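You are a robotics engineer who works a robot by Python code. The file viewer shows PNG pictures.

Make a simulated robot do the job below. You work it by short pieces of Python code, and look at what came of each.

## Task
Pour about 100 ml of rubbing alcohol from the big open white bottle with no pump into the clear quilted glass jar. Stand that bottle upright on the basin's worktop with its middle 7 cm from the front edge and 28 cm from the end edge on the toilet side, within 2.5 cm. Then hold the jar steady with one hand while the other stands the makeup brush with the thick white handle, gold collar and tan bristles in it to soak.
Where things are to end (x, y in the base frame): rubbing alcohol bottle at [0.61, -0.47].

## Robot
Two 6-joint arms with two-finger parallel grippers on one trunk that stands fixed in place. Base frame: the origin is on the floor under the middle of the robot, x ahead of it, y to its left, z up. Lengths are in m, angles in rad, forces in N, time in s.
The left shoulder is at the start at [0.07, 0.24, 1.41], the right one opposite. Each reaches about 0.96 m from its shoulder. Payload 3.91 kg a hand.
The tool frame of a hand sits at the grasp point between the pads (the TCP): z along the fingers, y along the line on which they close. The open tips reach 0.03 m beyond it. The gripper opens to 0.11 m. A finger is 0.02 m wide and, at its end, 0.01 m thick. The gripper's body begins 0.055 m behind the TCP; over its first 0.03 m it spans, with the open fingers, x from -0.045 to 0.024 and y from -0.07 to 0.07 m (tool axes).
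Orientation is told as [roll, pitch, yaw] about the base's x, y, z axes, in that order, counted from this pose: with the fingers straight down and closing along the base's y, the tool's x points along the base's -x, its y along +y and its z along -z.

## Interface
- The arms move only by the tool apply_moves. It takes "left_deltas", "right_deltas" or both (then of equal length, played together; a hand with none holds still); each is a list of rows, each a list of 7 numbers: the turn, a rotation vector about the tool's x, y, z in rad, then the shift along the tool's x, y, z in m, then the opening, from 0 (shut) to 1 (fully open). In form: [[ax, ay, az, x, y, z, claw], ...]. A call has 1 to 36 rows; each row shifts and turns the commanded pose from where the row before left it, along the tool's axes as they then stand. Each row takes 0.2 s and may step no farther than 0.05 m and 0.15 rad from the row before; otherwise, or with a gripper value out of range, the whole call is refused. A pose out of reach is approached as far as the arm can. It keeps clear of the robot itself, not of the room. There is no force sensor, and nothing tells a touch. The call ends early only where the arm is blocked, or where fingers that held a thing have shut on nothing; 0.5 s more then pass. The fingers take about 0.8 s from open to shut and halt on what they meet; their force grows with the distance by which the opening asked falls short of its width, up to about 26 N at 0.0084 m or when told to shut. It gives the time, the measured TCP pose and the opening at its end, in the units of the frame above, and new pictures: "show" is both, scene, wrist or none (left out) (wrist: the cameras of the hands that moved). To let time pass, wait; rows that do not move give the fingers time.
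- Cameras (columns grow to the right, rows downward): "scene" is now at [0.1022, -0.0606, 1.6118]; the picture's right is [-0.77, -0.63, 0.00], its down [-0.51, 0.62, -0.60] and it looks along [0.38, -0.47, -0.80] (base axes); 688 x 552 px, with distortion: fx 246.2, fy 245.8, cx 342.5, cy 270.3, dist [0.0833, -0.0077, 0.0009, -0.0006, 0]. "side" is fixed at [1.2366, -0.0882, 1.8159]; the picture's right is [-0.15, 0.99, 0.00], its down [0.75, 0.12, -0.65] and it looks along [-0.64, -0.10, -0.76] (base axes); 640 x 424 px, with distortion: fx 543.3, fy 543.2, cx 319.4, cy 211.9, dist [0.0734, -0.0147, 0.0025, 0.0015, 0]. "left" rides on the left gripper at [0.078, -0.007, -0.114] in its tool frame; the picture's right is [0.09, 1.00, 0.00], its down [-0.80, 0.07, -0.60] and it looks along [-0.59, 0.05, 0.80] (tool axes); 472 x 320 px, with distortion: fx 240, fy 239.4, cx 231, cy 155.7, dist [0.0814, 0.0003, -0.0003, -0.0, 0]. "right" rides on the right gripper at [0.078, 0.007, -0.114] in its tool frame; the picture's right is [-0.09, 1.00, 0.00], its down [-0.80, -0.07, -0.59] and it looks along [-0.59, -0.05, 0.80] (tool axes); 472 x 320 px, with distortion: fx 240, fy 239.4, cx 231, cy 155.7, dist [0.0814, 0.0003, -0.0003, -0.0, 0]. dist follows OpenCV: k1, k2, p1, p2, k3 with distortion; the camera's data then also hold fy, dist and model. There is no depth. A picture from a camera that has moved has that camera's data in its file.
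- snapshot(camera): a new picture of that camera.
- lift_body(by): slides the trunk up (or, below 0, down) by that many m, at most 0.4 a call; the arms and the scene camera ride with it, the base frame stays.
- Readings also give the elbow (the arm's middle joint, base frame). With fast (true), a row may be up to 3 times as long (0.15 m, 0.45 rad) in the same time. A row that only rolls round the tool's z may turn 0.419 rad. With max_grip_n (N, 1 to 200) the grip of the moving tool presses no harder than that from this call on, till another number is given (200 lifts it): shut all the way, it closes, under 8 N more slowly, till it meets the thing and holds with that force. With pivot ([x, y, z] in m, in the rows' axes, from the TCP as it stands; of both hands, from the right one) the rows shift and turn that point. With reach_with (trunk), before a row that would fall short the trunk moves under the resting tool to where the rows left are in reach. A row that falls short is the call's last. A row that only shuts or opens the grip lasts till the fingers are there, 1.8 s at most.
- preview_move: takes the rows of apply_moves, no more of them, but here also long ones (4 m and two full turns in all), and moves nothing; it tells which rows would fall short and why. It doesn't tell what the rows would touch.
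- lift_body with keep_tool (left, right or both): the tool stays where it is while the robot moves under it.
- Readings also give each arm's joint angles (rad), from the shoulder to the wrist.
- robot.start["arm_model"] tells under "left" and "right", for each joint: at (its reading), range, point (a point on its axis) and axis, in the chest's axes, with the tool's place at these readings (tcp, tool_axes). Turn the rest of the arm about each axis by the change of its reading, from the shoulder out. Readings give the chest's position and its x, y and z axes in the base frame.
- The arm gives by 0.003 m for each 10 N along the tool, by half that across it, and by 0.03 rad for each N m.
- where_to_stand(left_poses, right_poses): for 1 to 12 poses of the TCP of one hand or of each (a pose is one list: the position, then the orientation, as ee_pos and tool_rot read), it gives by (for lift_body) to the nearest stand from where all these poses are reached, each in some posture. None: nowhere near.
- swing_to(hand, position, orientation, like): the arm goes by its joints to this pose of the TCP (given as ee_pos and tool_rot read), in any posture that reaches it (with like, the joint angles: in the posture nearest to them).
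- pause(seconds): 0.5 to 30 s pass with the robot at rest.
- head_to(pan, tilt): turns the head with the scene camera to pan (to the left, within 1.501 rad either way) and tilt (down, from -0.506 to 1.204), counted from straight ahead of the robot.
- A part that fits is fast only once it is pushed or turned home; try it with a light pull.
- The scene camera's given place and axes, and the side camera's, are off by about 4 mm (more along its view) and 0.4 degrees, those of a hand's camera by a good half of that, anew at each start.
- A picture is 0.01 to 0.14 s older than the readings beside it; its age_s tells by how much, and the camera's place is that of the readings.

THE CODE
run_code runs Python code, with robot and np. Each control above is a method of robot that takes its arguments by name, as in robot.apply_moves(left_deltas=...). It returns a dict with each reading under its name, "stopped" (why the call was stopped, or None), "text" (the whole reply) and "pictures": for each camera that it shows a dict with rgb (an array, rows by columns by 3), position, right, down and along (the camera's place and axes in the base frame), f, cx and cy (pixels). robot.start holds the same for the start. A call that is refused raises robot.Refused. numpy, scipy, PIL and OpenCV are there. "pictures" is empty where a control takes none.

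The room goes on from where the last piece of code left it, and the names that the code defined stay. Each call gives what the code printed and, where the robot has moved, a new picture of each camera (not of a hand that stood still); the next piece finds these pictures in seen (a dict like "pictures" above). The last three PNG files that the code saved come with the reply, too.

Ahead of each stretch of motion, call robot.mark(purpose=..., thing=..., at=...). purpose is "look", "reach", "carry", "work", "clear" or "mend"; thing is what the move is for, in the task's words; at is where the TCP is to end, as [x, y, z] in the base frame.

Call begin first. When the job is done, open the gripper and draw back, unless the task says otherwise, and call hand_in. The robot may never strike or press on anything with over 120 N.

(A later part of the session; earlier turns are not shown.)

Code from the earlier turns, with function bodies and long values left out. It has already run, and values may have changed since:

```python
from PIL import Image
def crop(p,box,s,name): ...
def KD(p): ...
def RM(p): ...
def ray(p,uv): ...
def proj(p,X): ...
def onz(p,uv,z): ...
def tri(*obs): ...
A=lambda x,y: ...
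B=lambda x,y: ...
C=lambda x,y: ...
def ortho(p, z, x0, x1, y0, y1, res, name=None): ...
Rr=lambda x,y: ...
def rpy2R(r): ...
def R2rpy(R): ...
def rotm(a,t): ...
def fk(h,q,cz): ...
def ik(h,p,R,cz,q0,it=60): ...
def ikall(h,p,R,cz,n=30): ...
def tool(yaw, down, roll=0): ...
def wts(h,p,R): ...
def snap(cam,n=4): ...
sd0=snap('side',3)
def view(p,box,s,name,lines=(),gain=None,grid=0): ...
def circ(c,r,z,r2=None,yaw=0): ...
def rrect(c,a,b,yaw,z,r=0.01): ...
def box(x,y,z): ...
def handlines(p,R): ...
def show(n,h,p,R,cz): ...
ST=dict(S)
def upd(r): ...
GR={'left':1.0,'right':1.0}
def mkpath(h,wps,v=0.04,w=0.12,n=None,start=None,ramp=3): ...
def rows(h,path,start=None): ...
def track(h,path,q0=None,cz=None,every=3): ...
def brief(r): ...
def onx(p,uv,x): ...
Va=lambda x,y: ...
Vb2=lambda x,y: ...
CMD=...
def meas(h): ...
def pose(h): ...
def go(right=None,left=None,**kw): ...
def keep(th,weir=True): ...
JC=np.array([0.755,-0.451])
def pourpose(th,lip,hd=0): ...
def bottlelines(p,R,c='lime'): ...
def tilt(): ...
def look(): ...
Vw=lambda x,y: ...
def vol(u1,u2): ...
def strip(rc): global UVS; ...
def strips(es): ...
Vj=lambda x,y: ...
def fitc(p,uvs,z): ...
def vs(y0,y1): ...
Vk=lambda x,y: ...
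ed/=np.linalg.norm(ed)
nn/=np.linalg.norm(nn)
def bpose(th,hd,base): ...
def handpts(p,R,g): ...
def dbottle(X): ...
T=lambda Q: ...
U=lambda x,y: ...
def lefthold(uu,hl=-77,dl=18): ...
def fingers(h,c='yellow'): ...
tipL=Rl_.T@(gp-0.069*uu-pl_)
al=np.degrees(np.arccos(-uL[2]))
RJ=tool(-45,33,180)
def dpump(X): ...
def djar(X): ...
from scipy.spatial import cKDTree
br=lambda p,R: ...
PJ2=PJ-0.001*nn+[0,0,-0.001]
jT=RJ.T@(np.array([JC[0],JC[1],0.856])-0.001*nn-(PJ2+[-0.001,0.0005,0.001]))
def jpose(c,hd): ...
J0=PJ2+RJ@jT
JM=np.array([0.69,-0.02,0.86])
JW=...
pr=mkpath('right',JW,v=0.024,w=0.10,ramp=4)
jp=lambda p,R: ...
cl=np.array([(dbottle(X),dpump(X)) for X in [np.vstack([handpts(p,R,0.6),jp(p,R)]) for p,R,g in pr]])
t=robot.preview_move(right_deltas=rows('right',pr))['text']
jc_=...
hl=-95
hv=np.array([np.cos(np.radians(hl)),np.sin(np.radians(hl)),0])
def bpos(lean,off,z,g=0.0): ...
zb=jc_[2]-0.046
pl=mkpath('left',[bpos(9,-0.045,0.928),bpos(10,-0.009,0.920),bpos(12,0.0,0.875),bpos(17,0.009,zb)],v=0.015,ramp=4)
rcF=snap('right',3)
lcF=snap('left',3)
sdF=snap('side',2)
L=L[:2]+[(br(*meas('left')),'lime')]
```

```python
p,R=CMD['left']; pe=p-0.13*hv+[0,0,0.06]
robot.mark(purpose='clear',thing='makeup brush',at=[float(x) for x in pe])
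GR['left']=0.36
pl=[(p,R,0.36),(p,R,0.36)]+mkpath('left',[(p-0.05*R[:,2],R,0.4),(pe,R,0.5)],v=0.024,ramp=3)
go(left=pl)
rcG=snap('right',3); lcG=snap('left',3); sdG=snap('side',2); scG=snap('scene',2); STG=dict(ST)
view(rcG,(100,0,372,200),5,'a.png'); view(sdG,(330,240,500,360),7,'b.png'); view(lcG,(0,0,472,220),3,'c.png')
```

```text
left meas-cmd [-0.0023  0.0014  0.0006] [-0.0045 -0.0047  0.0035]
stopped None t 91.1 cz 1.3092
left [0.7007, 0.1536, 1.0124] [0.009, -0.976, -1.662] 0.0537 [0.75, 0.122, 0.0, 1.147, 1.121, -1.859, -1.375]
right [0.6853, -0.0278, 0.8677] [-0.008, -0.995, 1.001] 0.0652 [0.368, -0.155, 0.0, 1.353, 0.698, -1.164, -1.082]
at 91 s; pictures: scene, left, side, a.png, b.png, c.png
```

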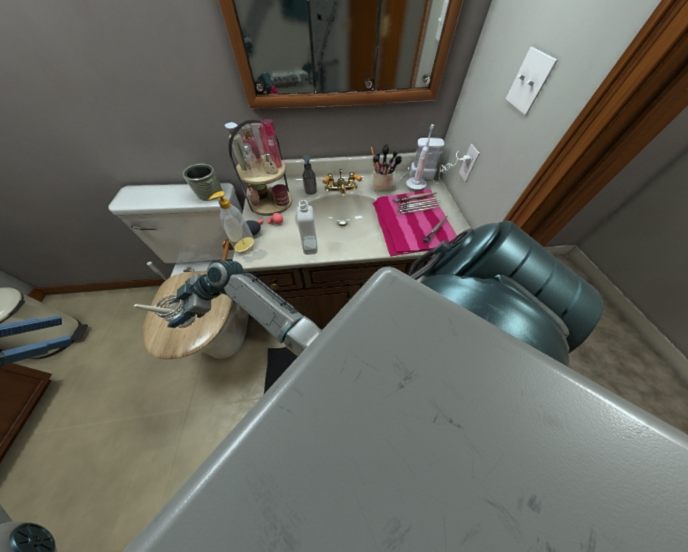

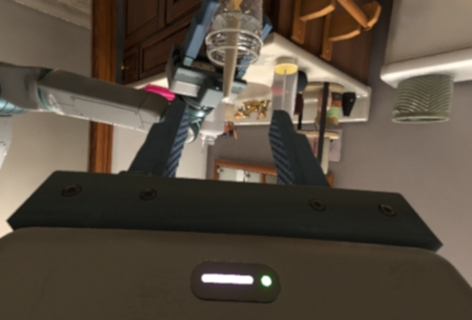

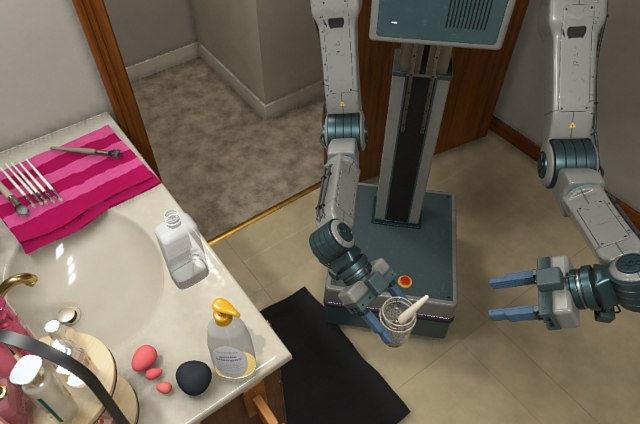

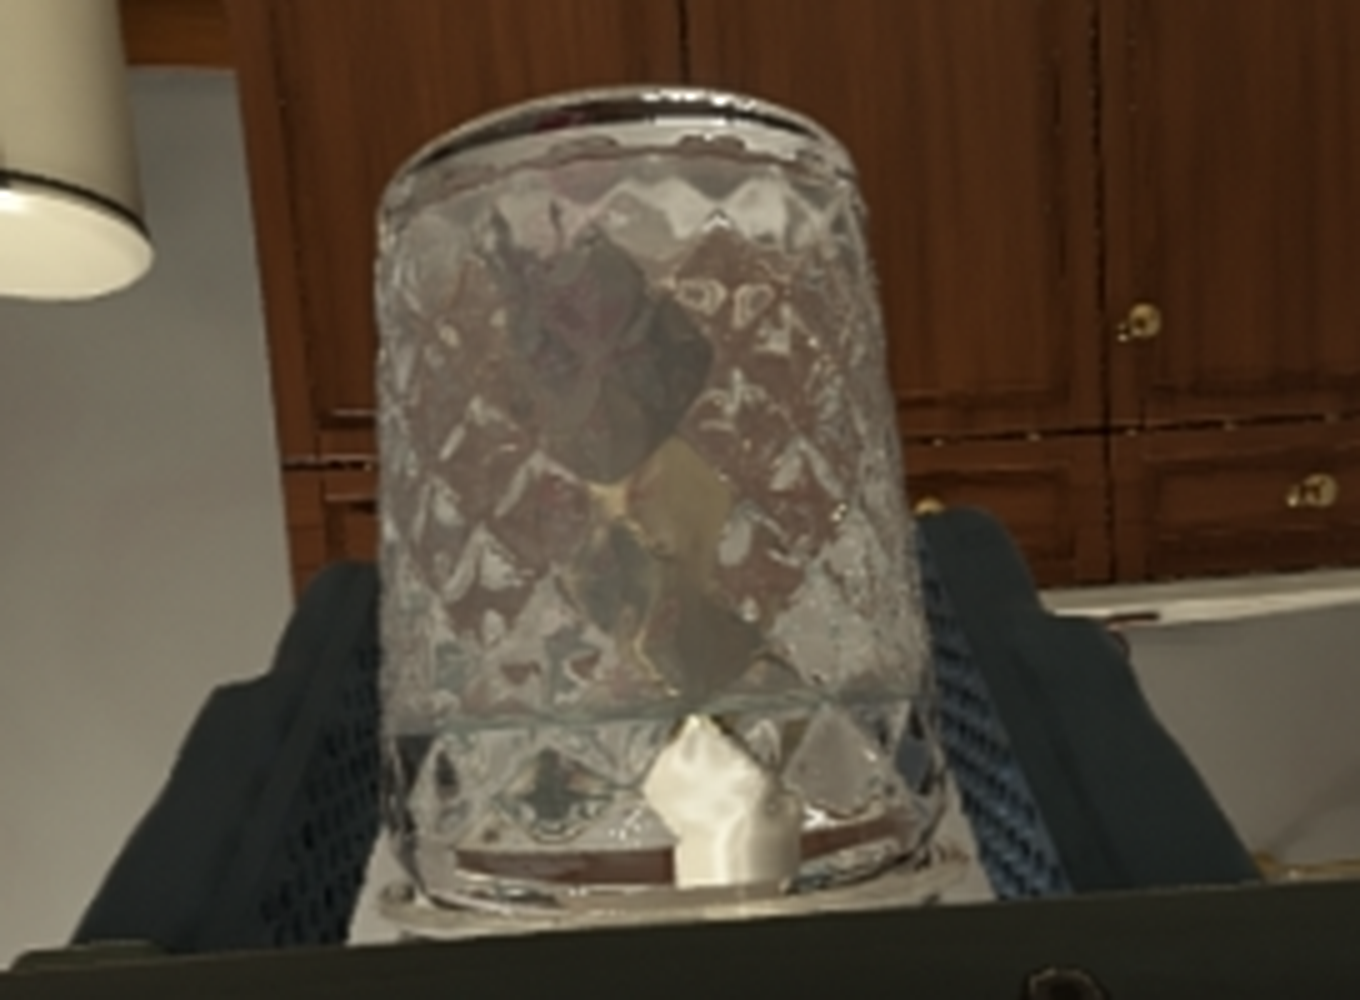

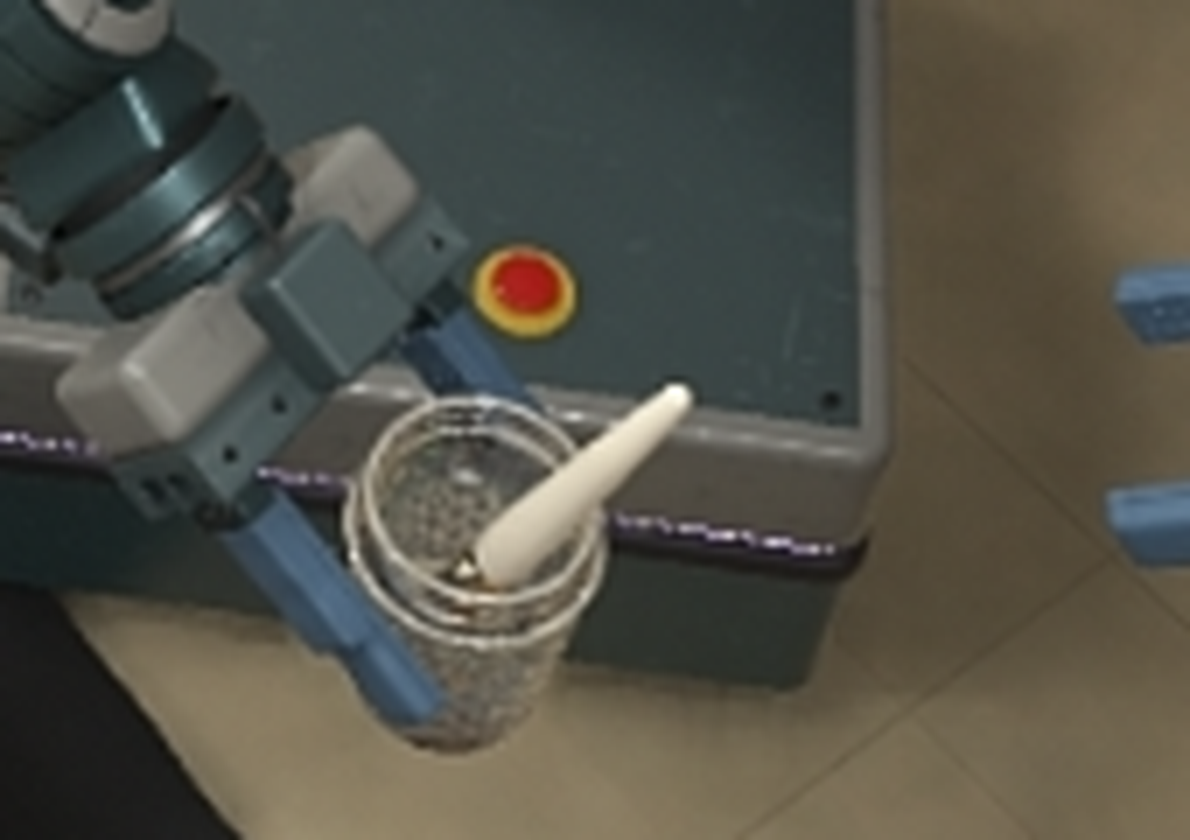

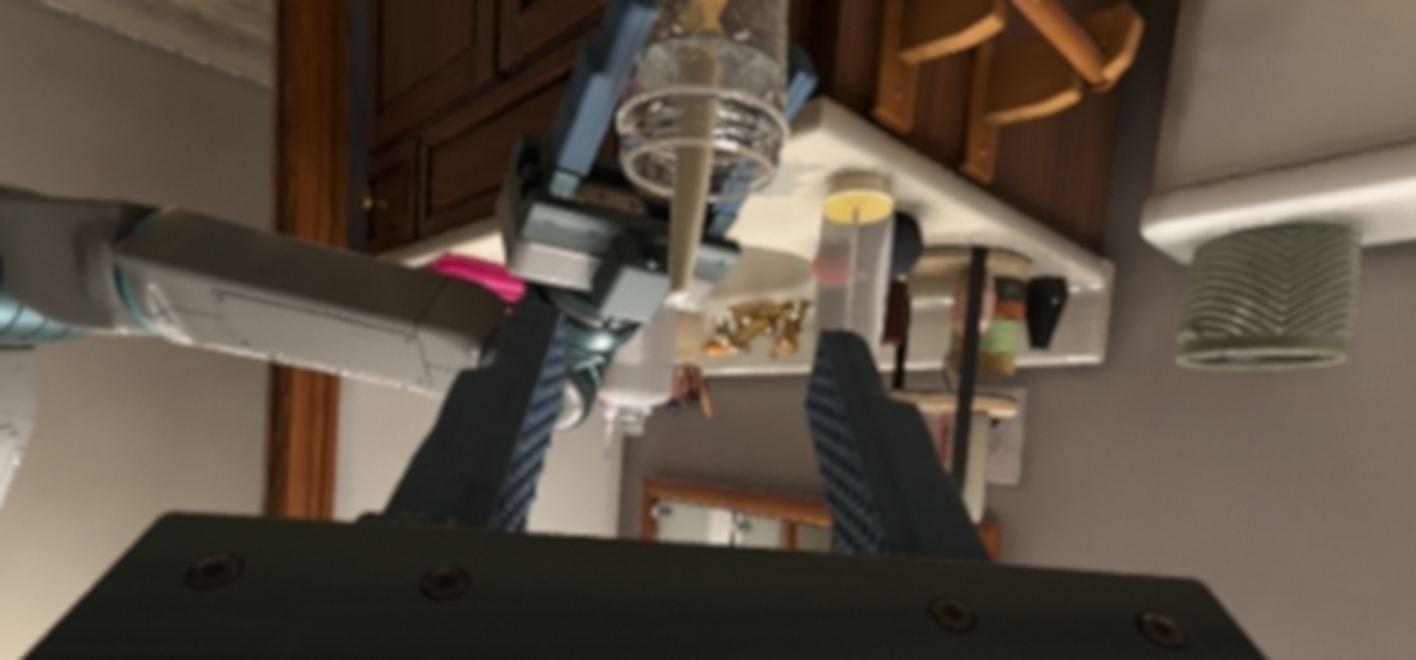

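```python
pr=mkpath('right',JW[-2::-1]+[jpose(J0+[0,0,0.006],-45)],v=0.024,w=0.10,ramp=4)+[jpose(J0+[0,0,dz],-45) for dz in (0.002,-0.0005,-0.002)]
def jb(p,R):
    Q=R@tool(57,33,180).T; top=np.array([0.002,0.048,0.10]); return np.linspace([0,0,0],top,10)@Q.T+p+R@jT
cl=np.array([(dbottle(X),dpump(X)) for X in [np.vstack([handpts(p,R,0.6),jp(p,R),jb(p,R)]) for p,R,g in pr]]); print(len(pr),cl.min(0))
t=robot.preview_move(right_deltas=rows('right',pr))['text']; print(t)
if 'every row' in t and cl.min()>0.02:
    robot.mark(purpose='carry',thing='glass jar',at=[float(x) for x in pr[-1][0]])
    go(right=pr)
    rcH=snap('right',3); sdH=snap('side',2)
    view(rcH,(0,0,472,220),3,'a.png'); view(sdH,(120,220,300,400),5,'b.png')
```

```text
30 [0.0329 0.032 ]
every row is in reach
right meas-cmd [-0.0011  0.0013  0.0029] [-0.0033 -0.0026 -0.0004]
stopped None t 97.5 cz 1.3088
left [0.7005, 0.1535, 1.0129] [0.009, -0.974, -1.663] 0.0537 [0.75, 0.122, 0.0, 1.147, 1.121, -1.859, -1.375]
right [0.7461, -0.4419, 0.8624] [-0.001, -0.999, -0.785] 0.0652 [0.468, 0.159, 0.0, 1.189, -0.613, -0.953, 0.948]
at 97 s; pictures: scene, right, side, a.png, b.png
```

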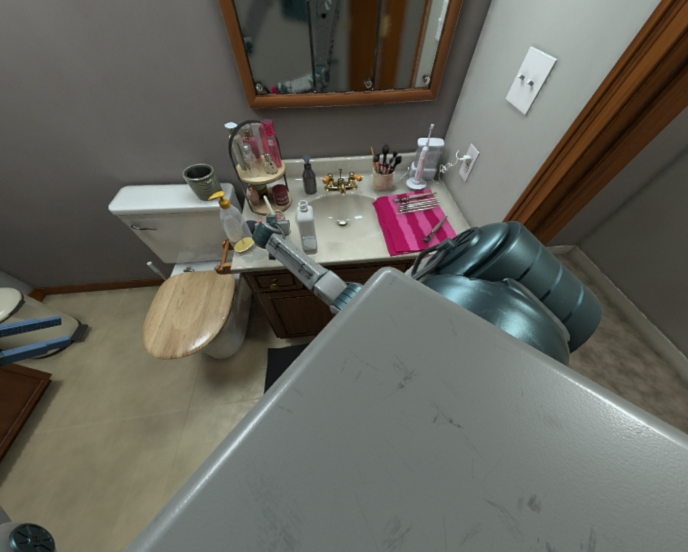

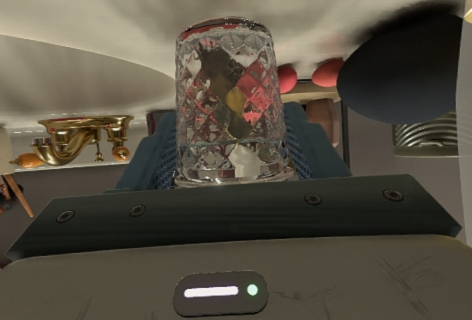

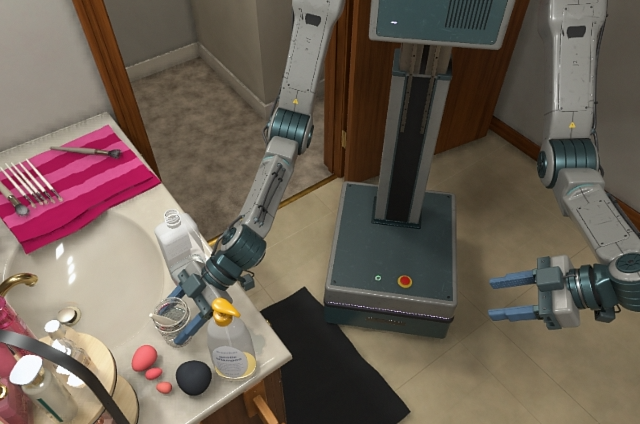

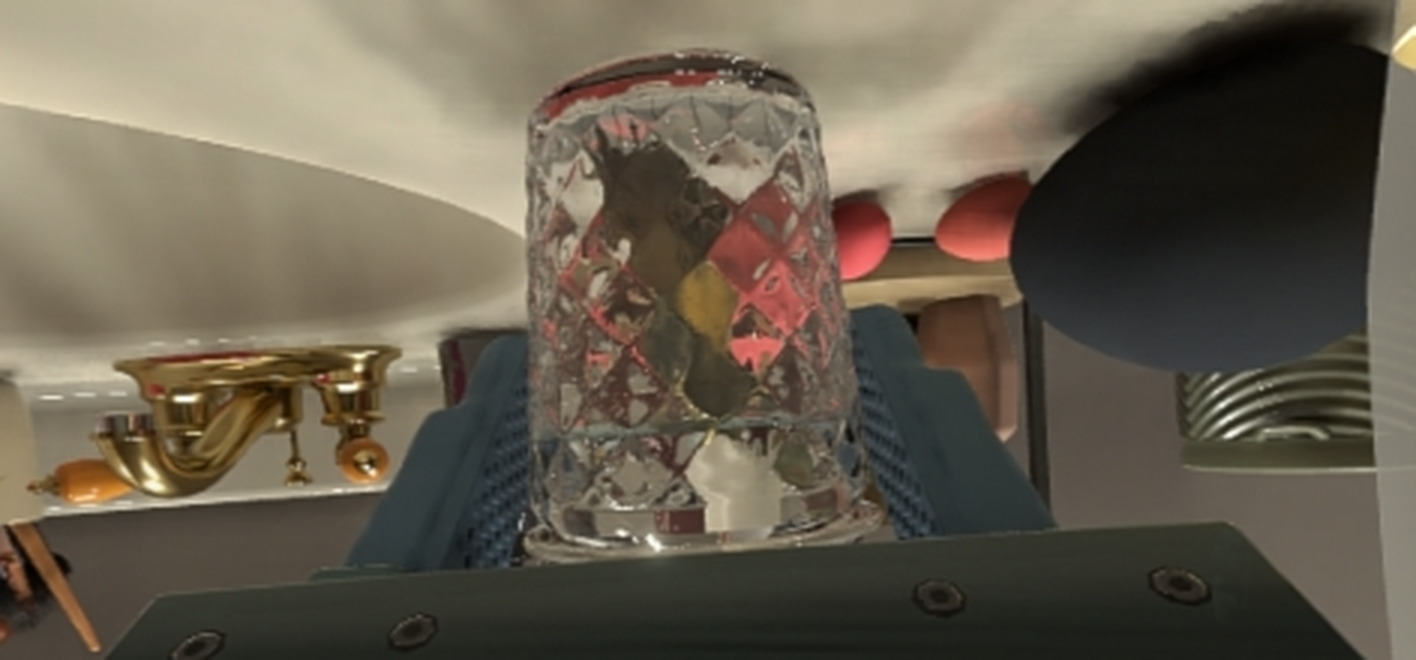

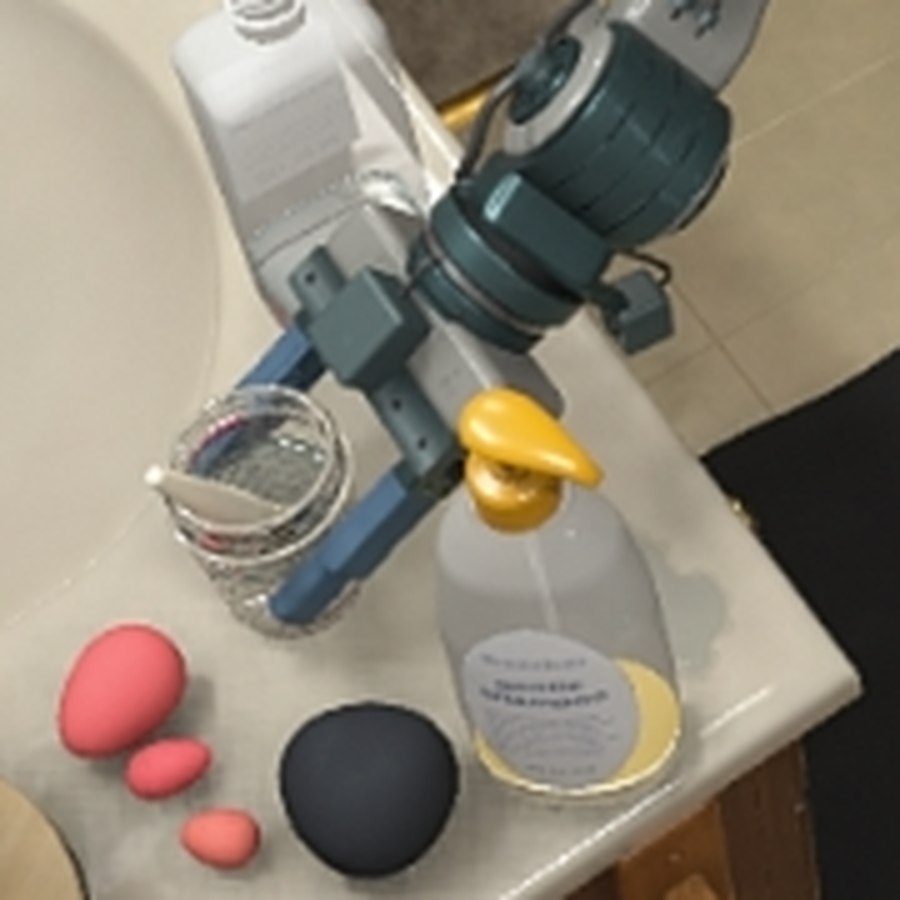

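```python
p,R=CMD['right']; pe=p-0.24*nn+[0,0,0.07]
robot.mark(purpose='clear',thing='glass jar',at=[float(x) for x in pe])
GR['right']=0.8
pr=[(p,R,0.8)]+mkpath('right',[(p-0.05*nn+[0,0,0.012],R,0.8),(pe,R,0.8)],v=0.03,ramp=4)
print(np.array([(dbottle(X),dpump(X)) for X in [handpts(*x) for x in pr]]).min(0))
go(right=pr)
sdZ=snap('side',3); scZ=snap('scene',3)
Z1=view(sdZ,(0,100,320,424),3.5,'a.png',[(circ((0.606,-0.474),0.025,0.802),'red')]); Z2=view(scZ,(170,110,480,290),4.5,'b.png')
d=np.abs(sdZ['rgb'].astype(float)-sd0['rgb'].astype(float)); Image.fromarray(np.clip(d*3,0,255).astype(np.uint8)).crop((0,100,320,424)).resize((960,972)).save('c.png')
m,_=tri((sdZ,(100+290/4-.5,170+175/4-.5)),(scZ,(230+585/8-.5,170+262/8-.5))); cor=np.array([0.7579,-0.2233,0])
print('bottle mouth',m,_,'from front',(m-cor)@nn,'from end',(m-cor)@ed)
```

```text
[0.0297 0.028 ]
right meas-cmd [ 0.0056 -0.006   0.0002] [-0.0052 -0.0021  0.001 ]
stopped None t 101.0 cz 1.3083
left [0.7002, 0.1533, 1.0121] [0.012, -0.974, -1.663] 0.0537 [0.752, 0.122, 0.0, 1.143, 1.121, -1.859, -1.377]
right [0.5816, -0.2809, 0.9297] [-0.004, -1.0, -0.781] 0.0885 [0.093, -0.227, 0.0, 1.883, -0.88, -1.182, 0.709]
bottle mouth [ 0.6057 -0.4759  1.0157] [0.0013442272446947902, 0.0013442272446948726] from front 0.06856351248663796 from end 0.2867940876004514
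at 101 s; pictures: scene, right, side, a.png, b.png, c.png
```

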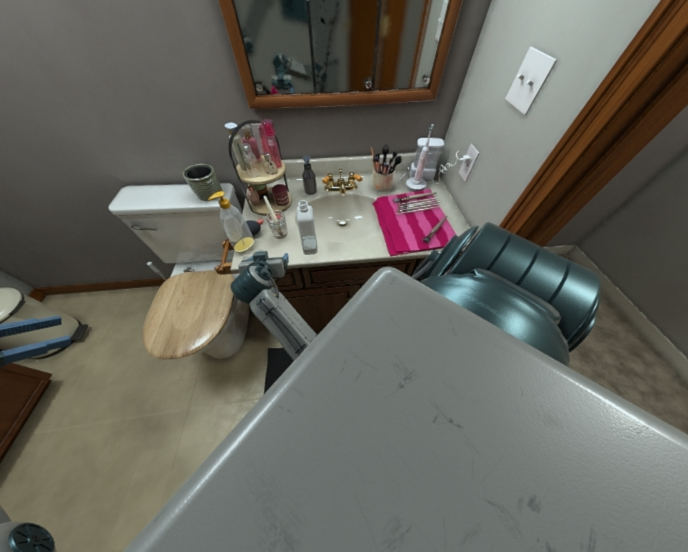

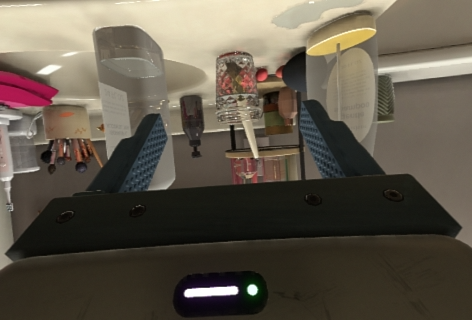

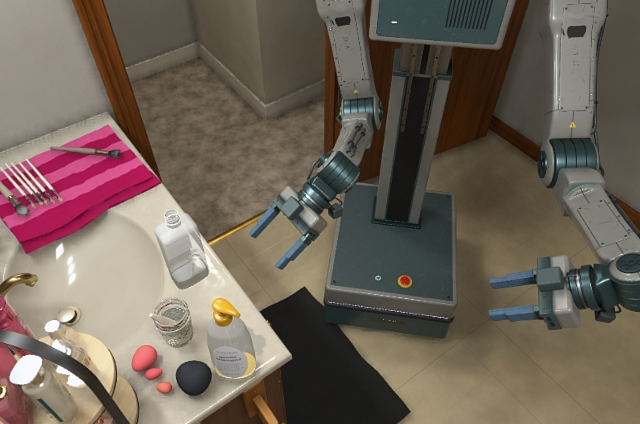

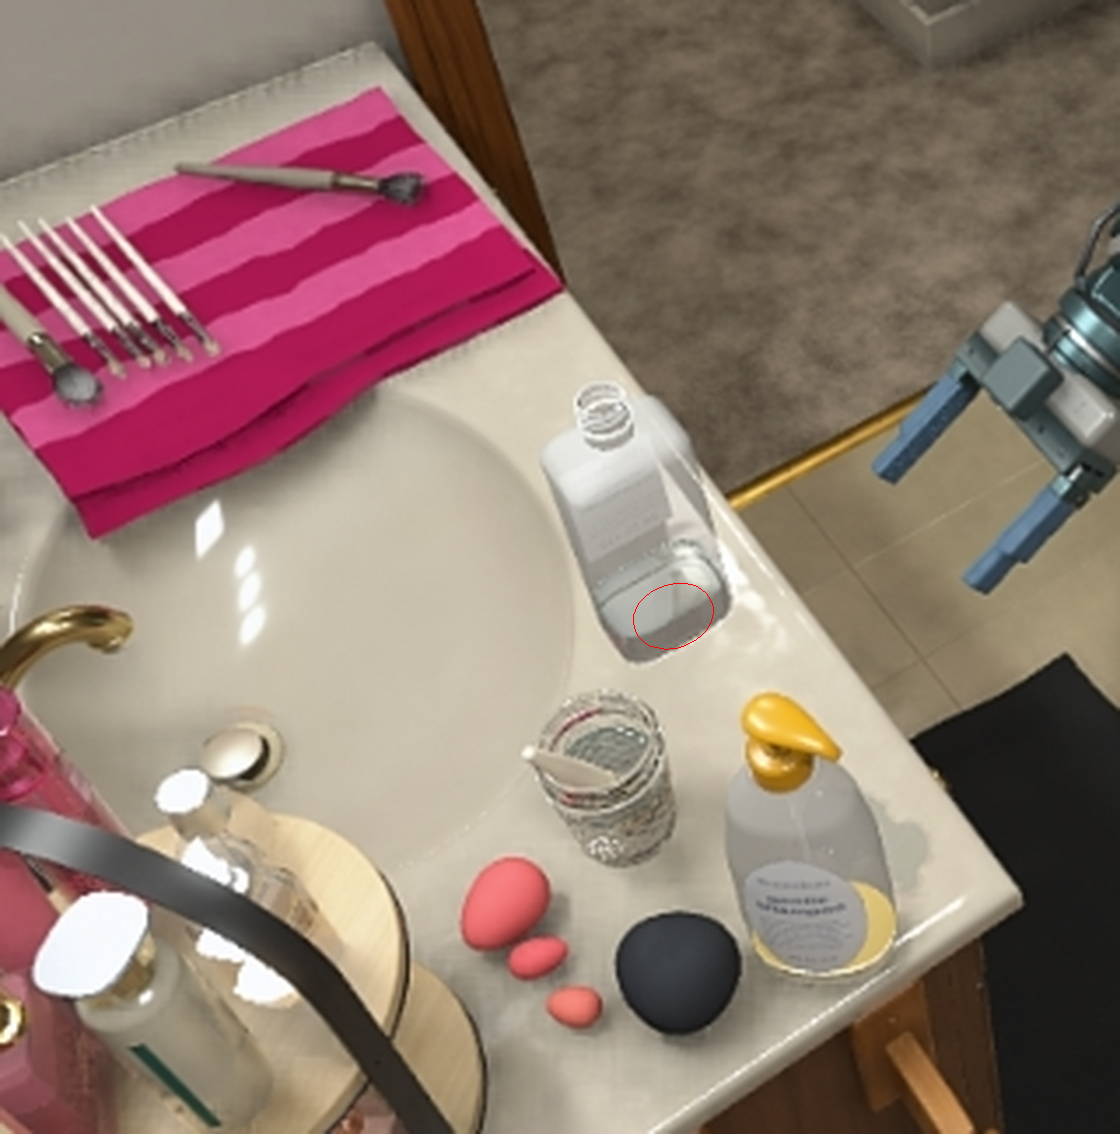

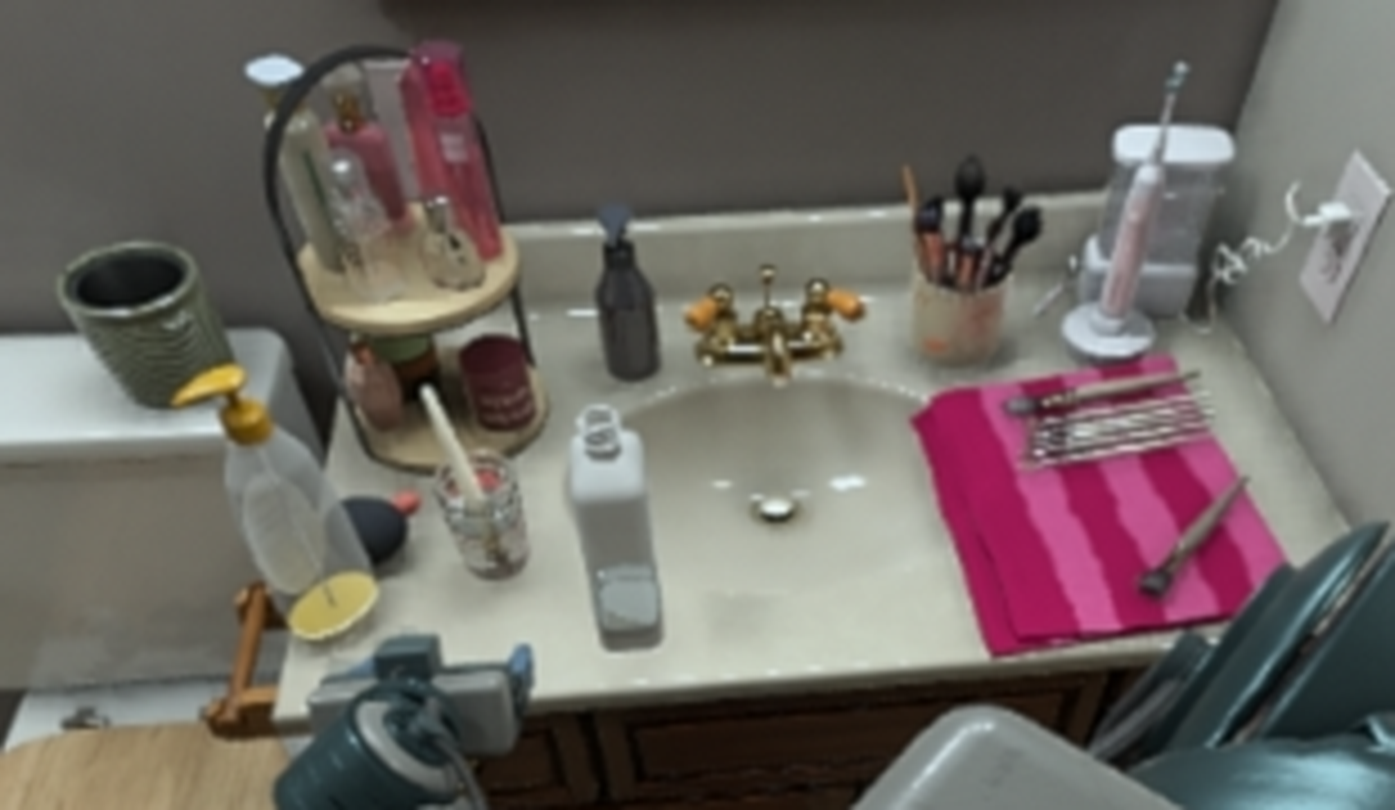

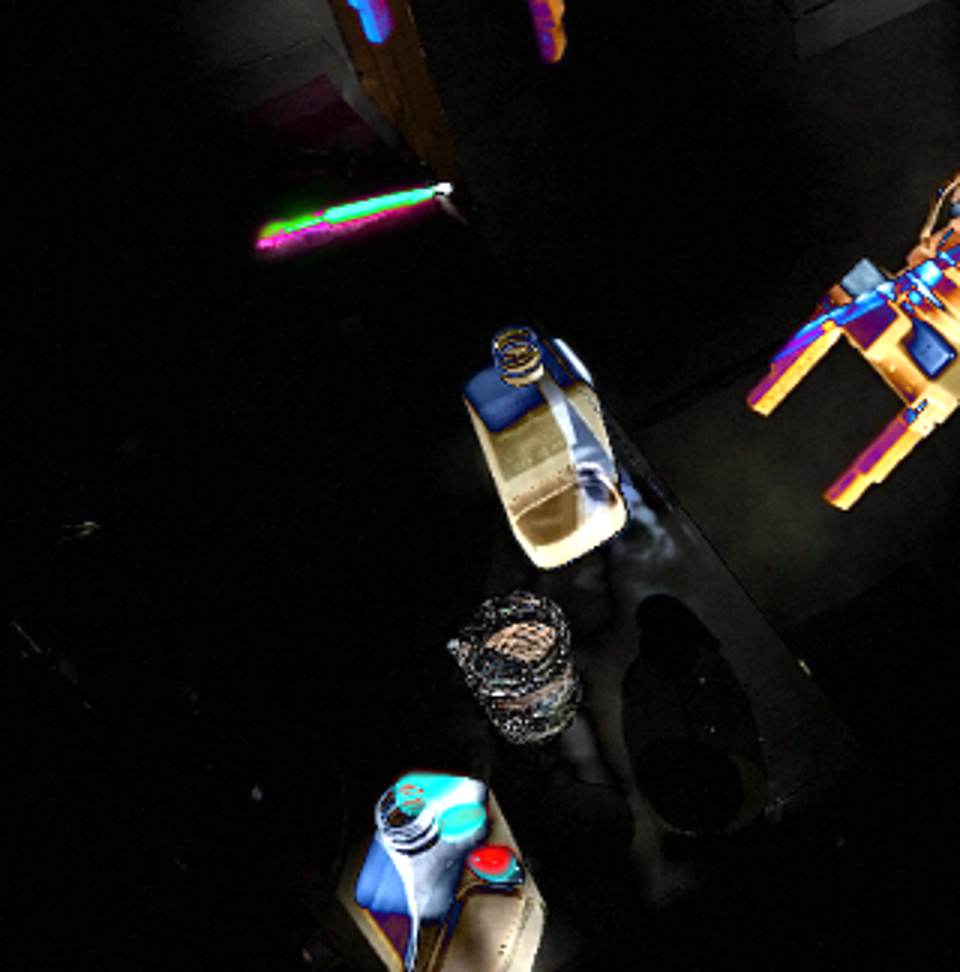

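Request:
hand_in()

```text
Handed in.
```

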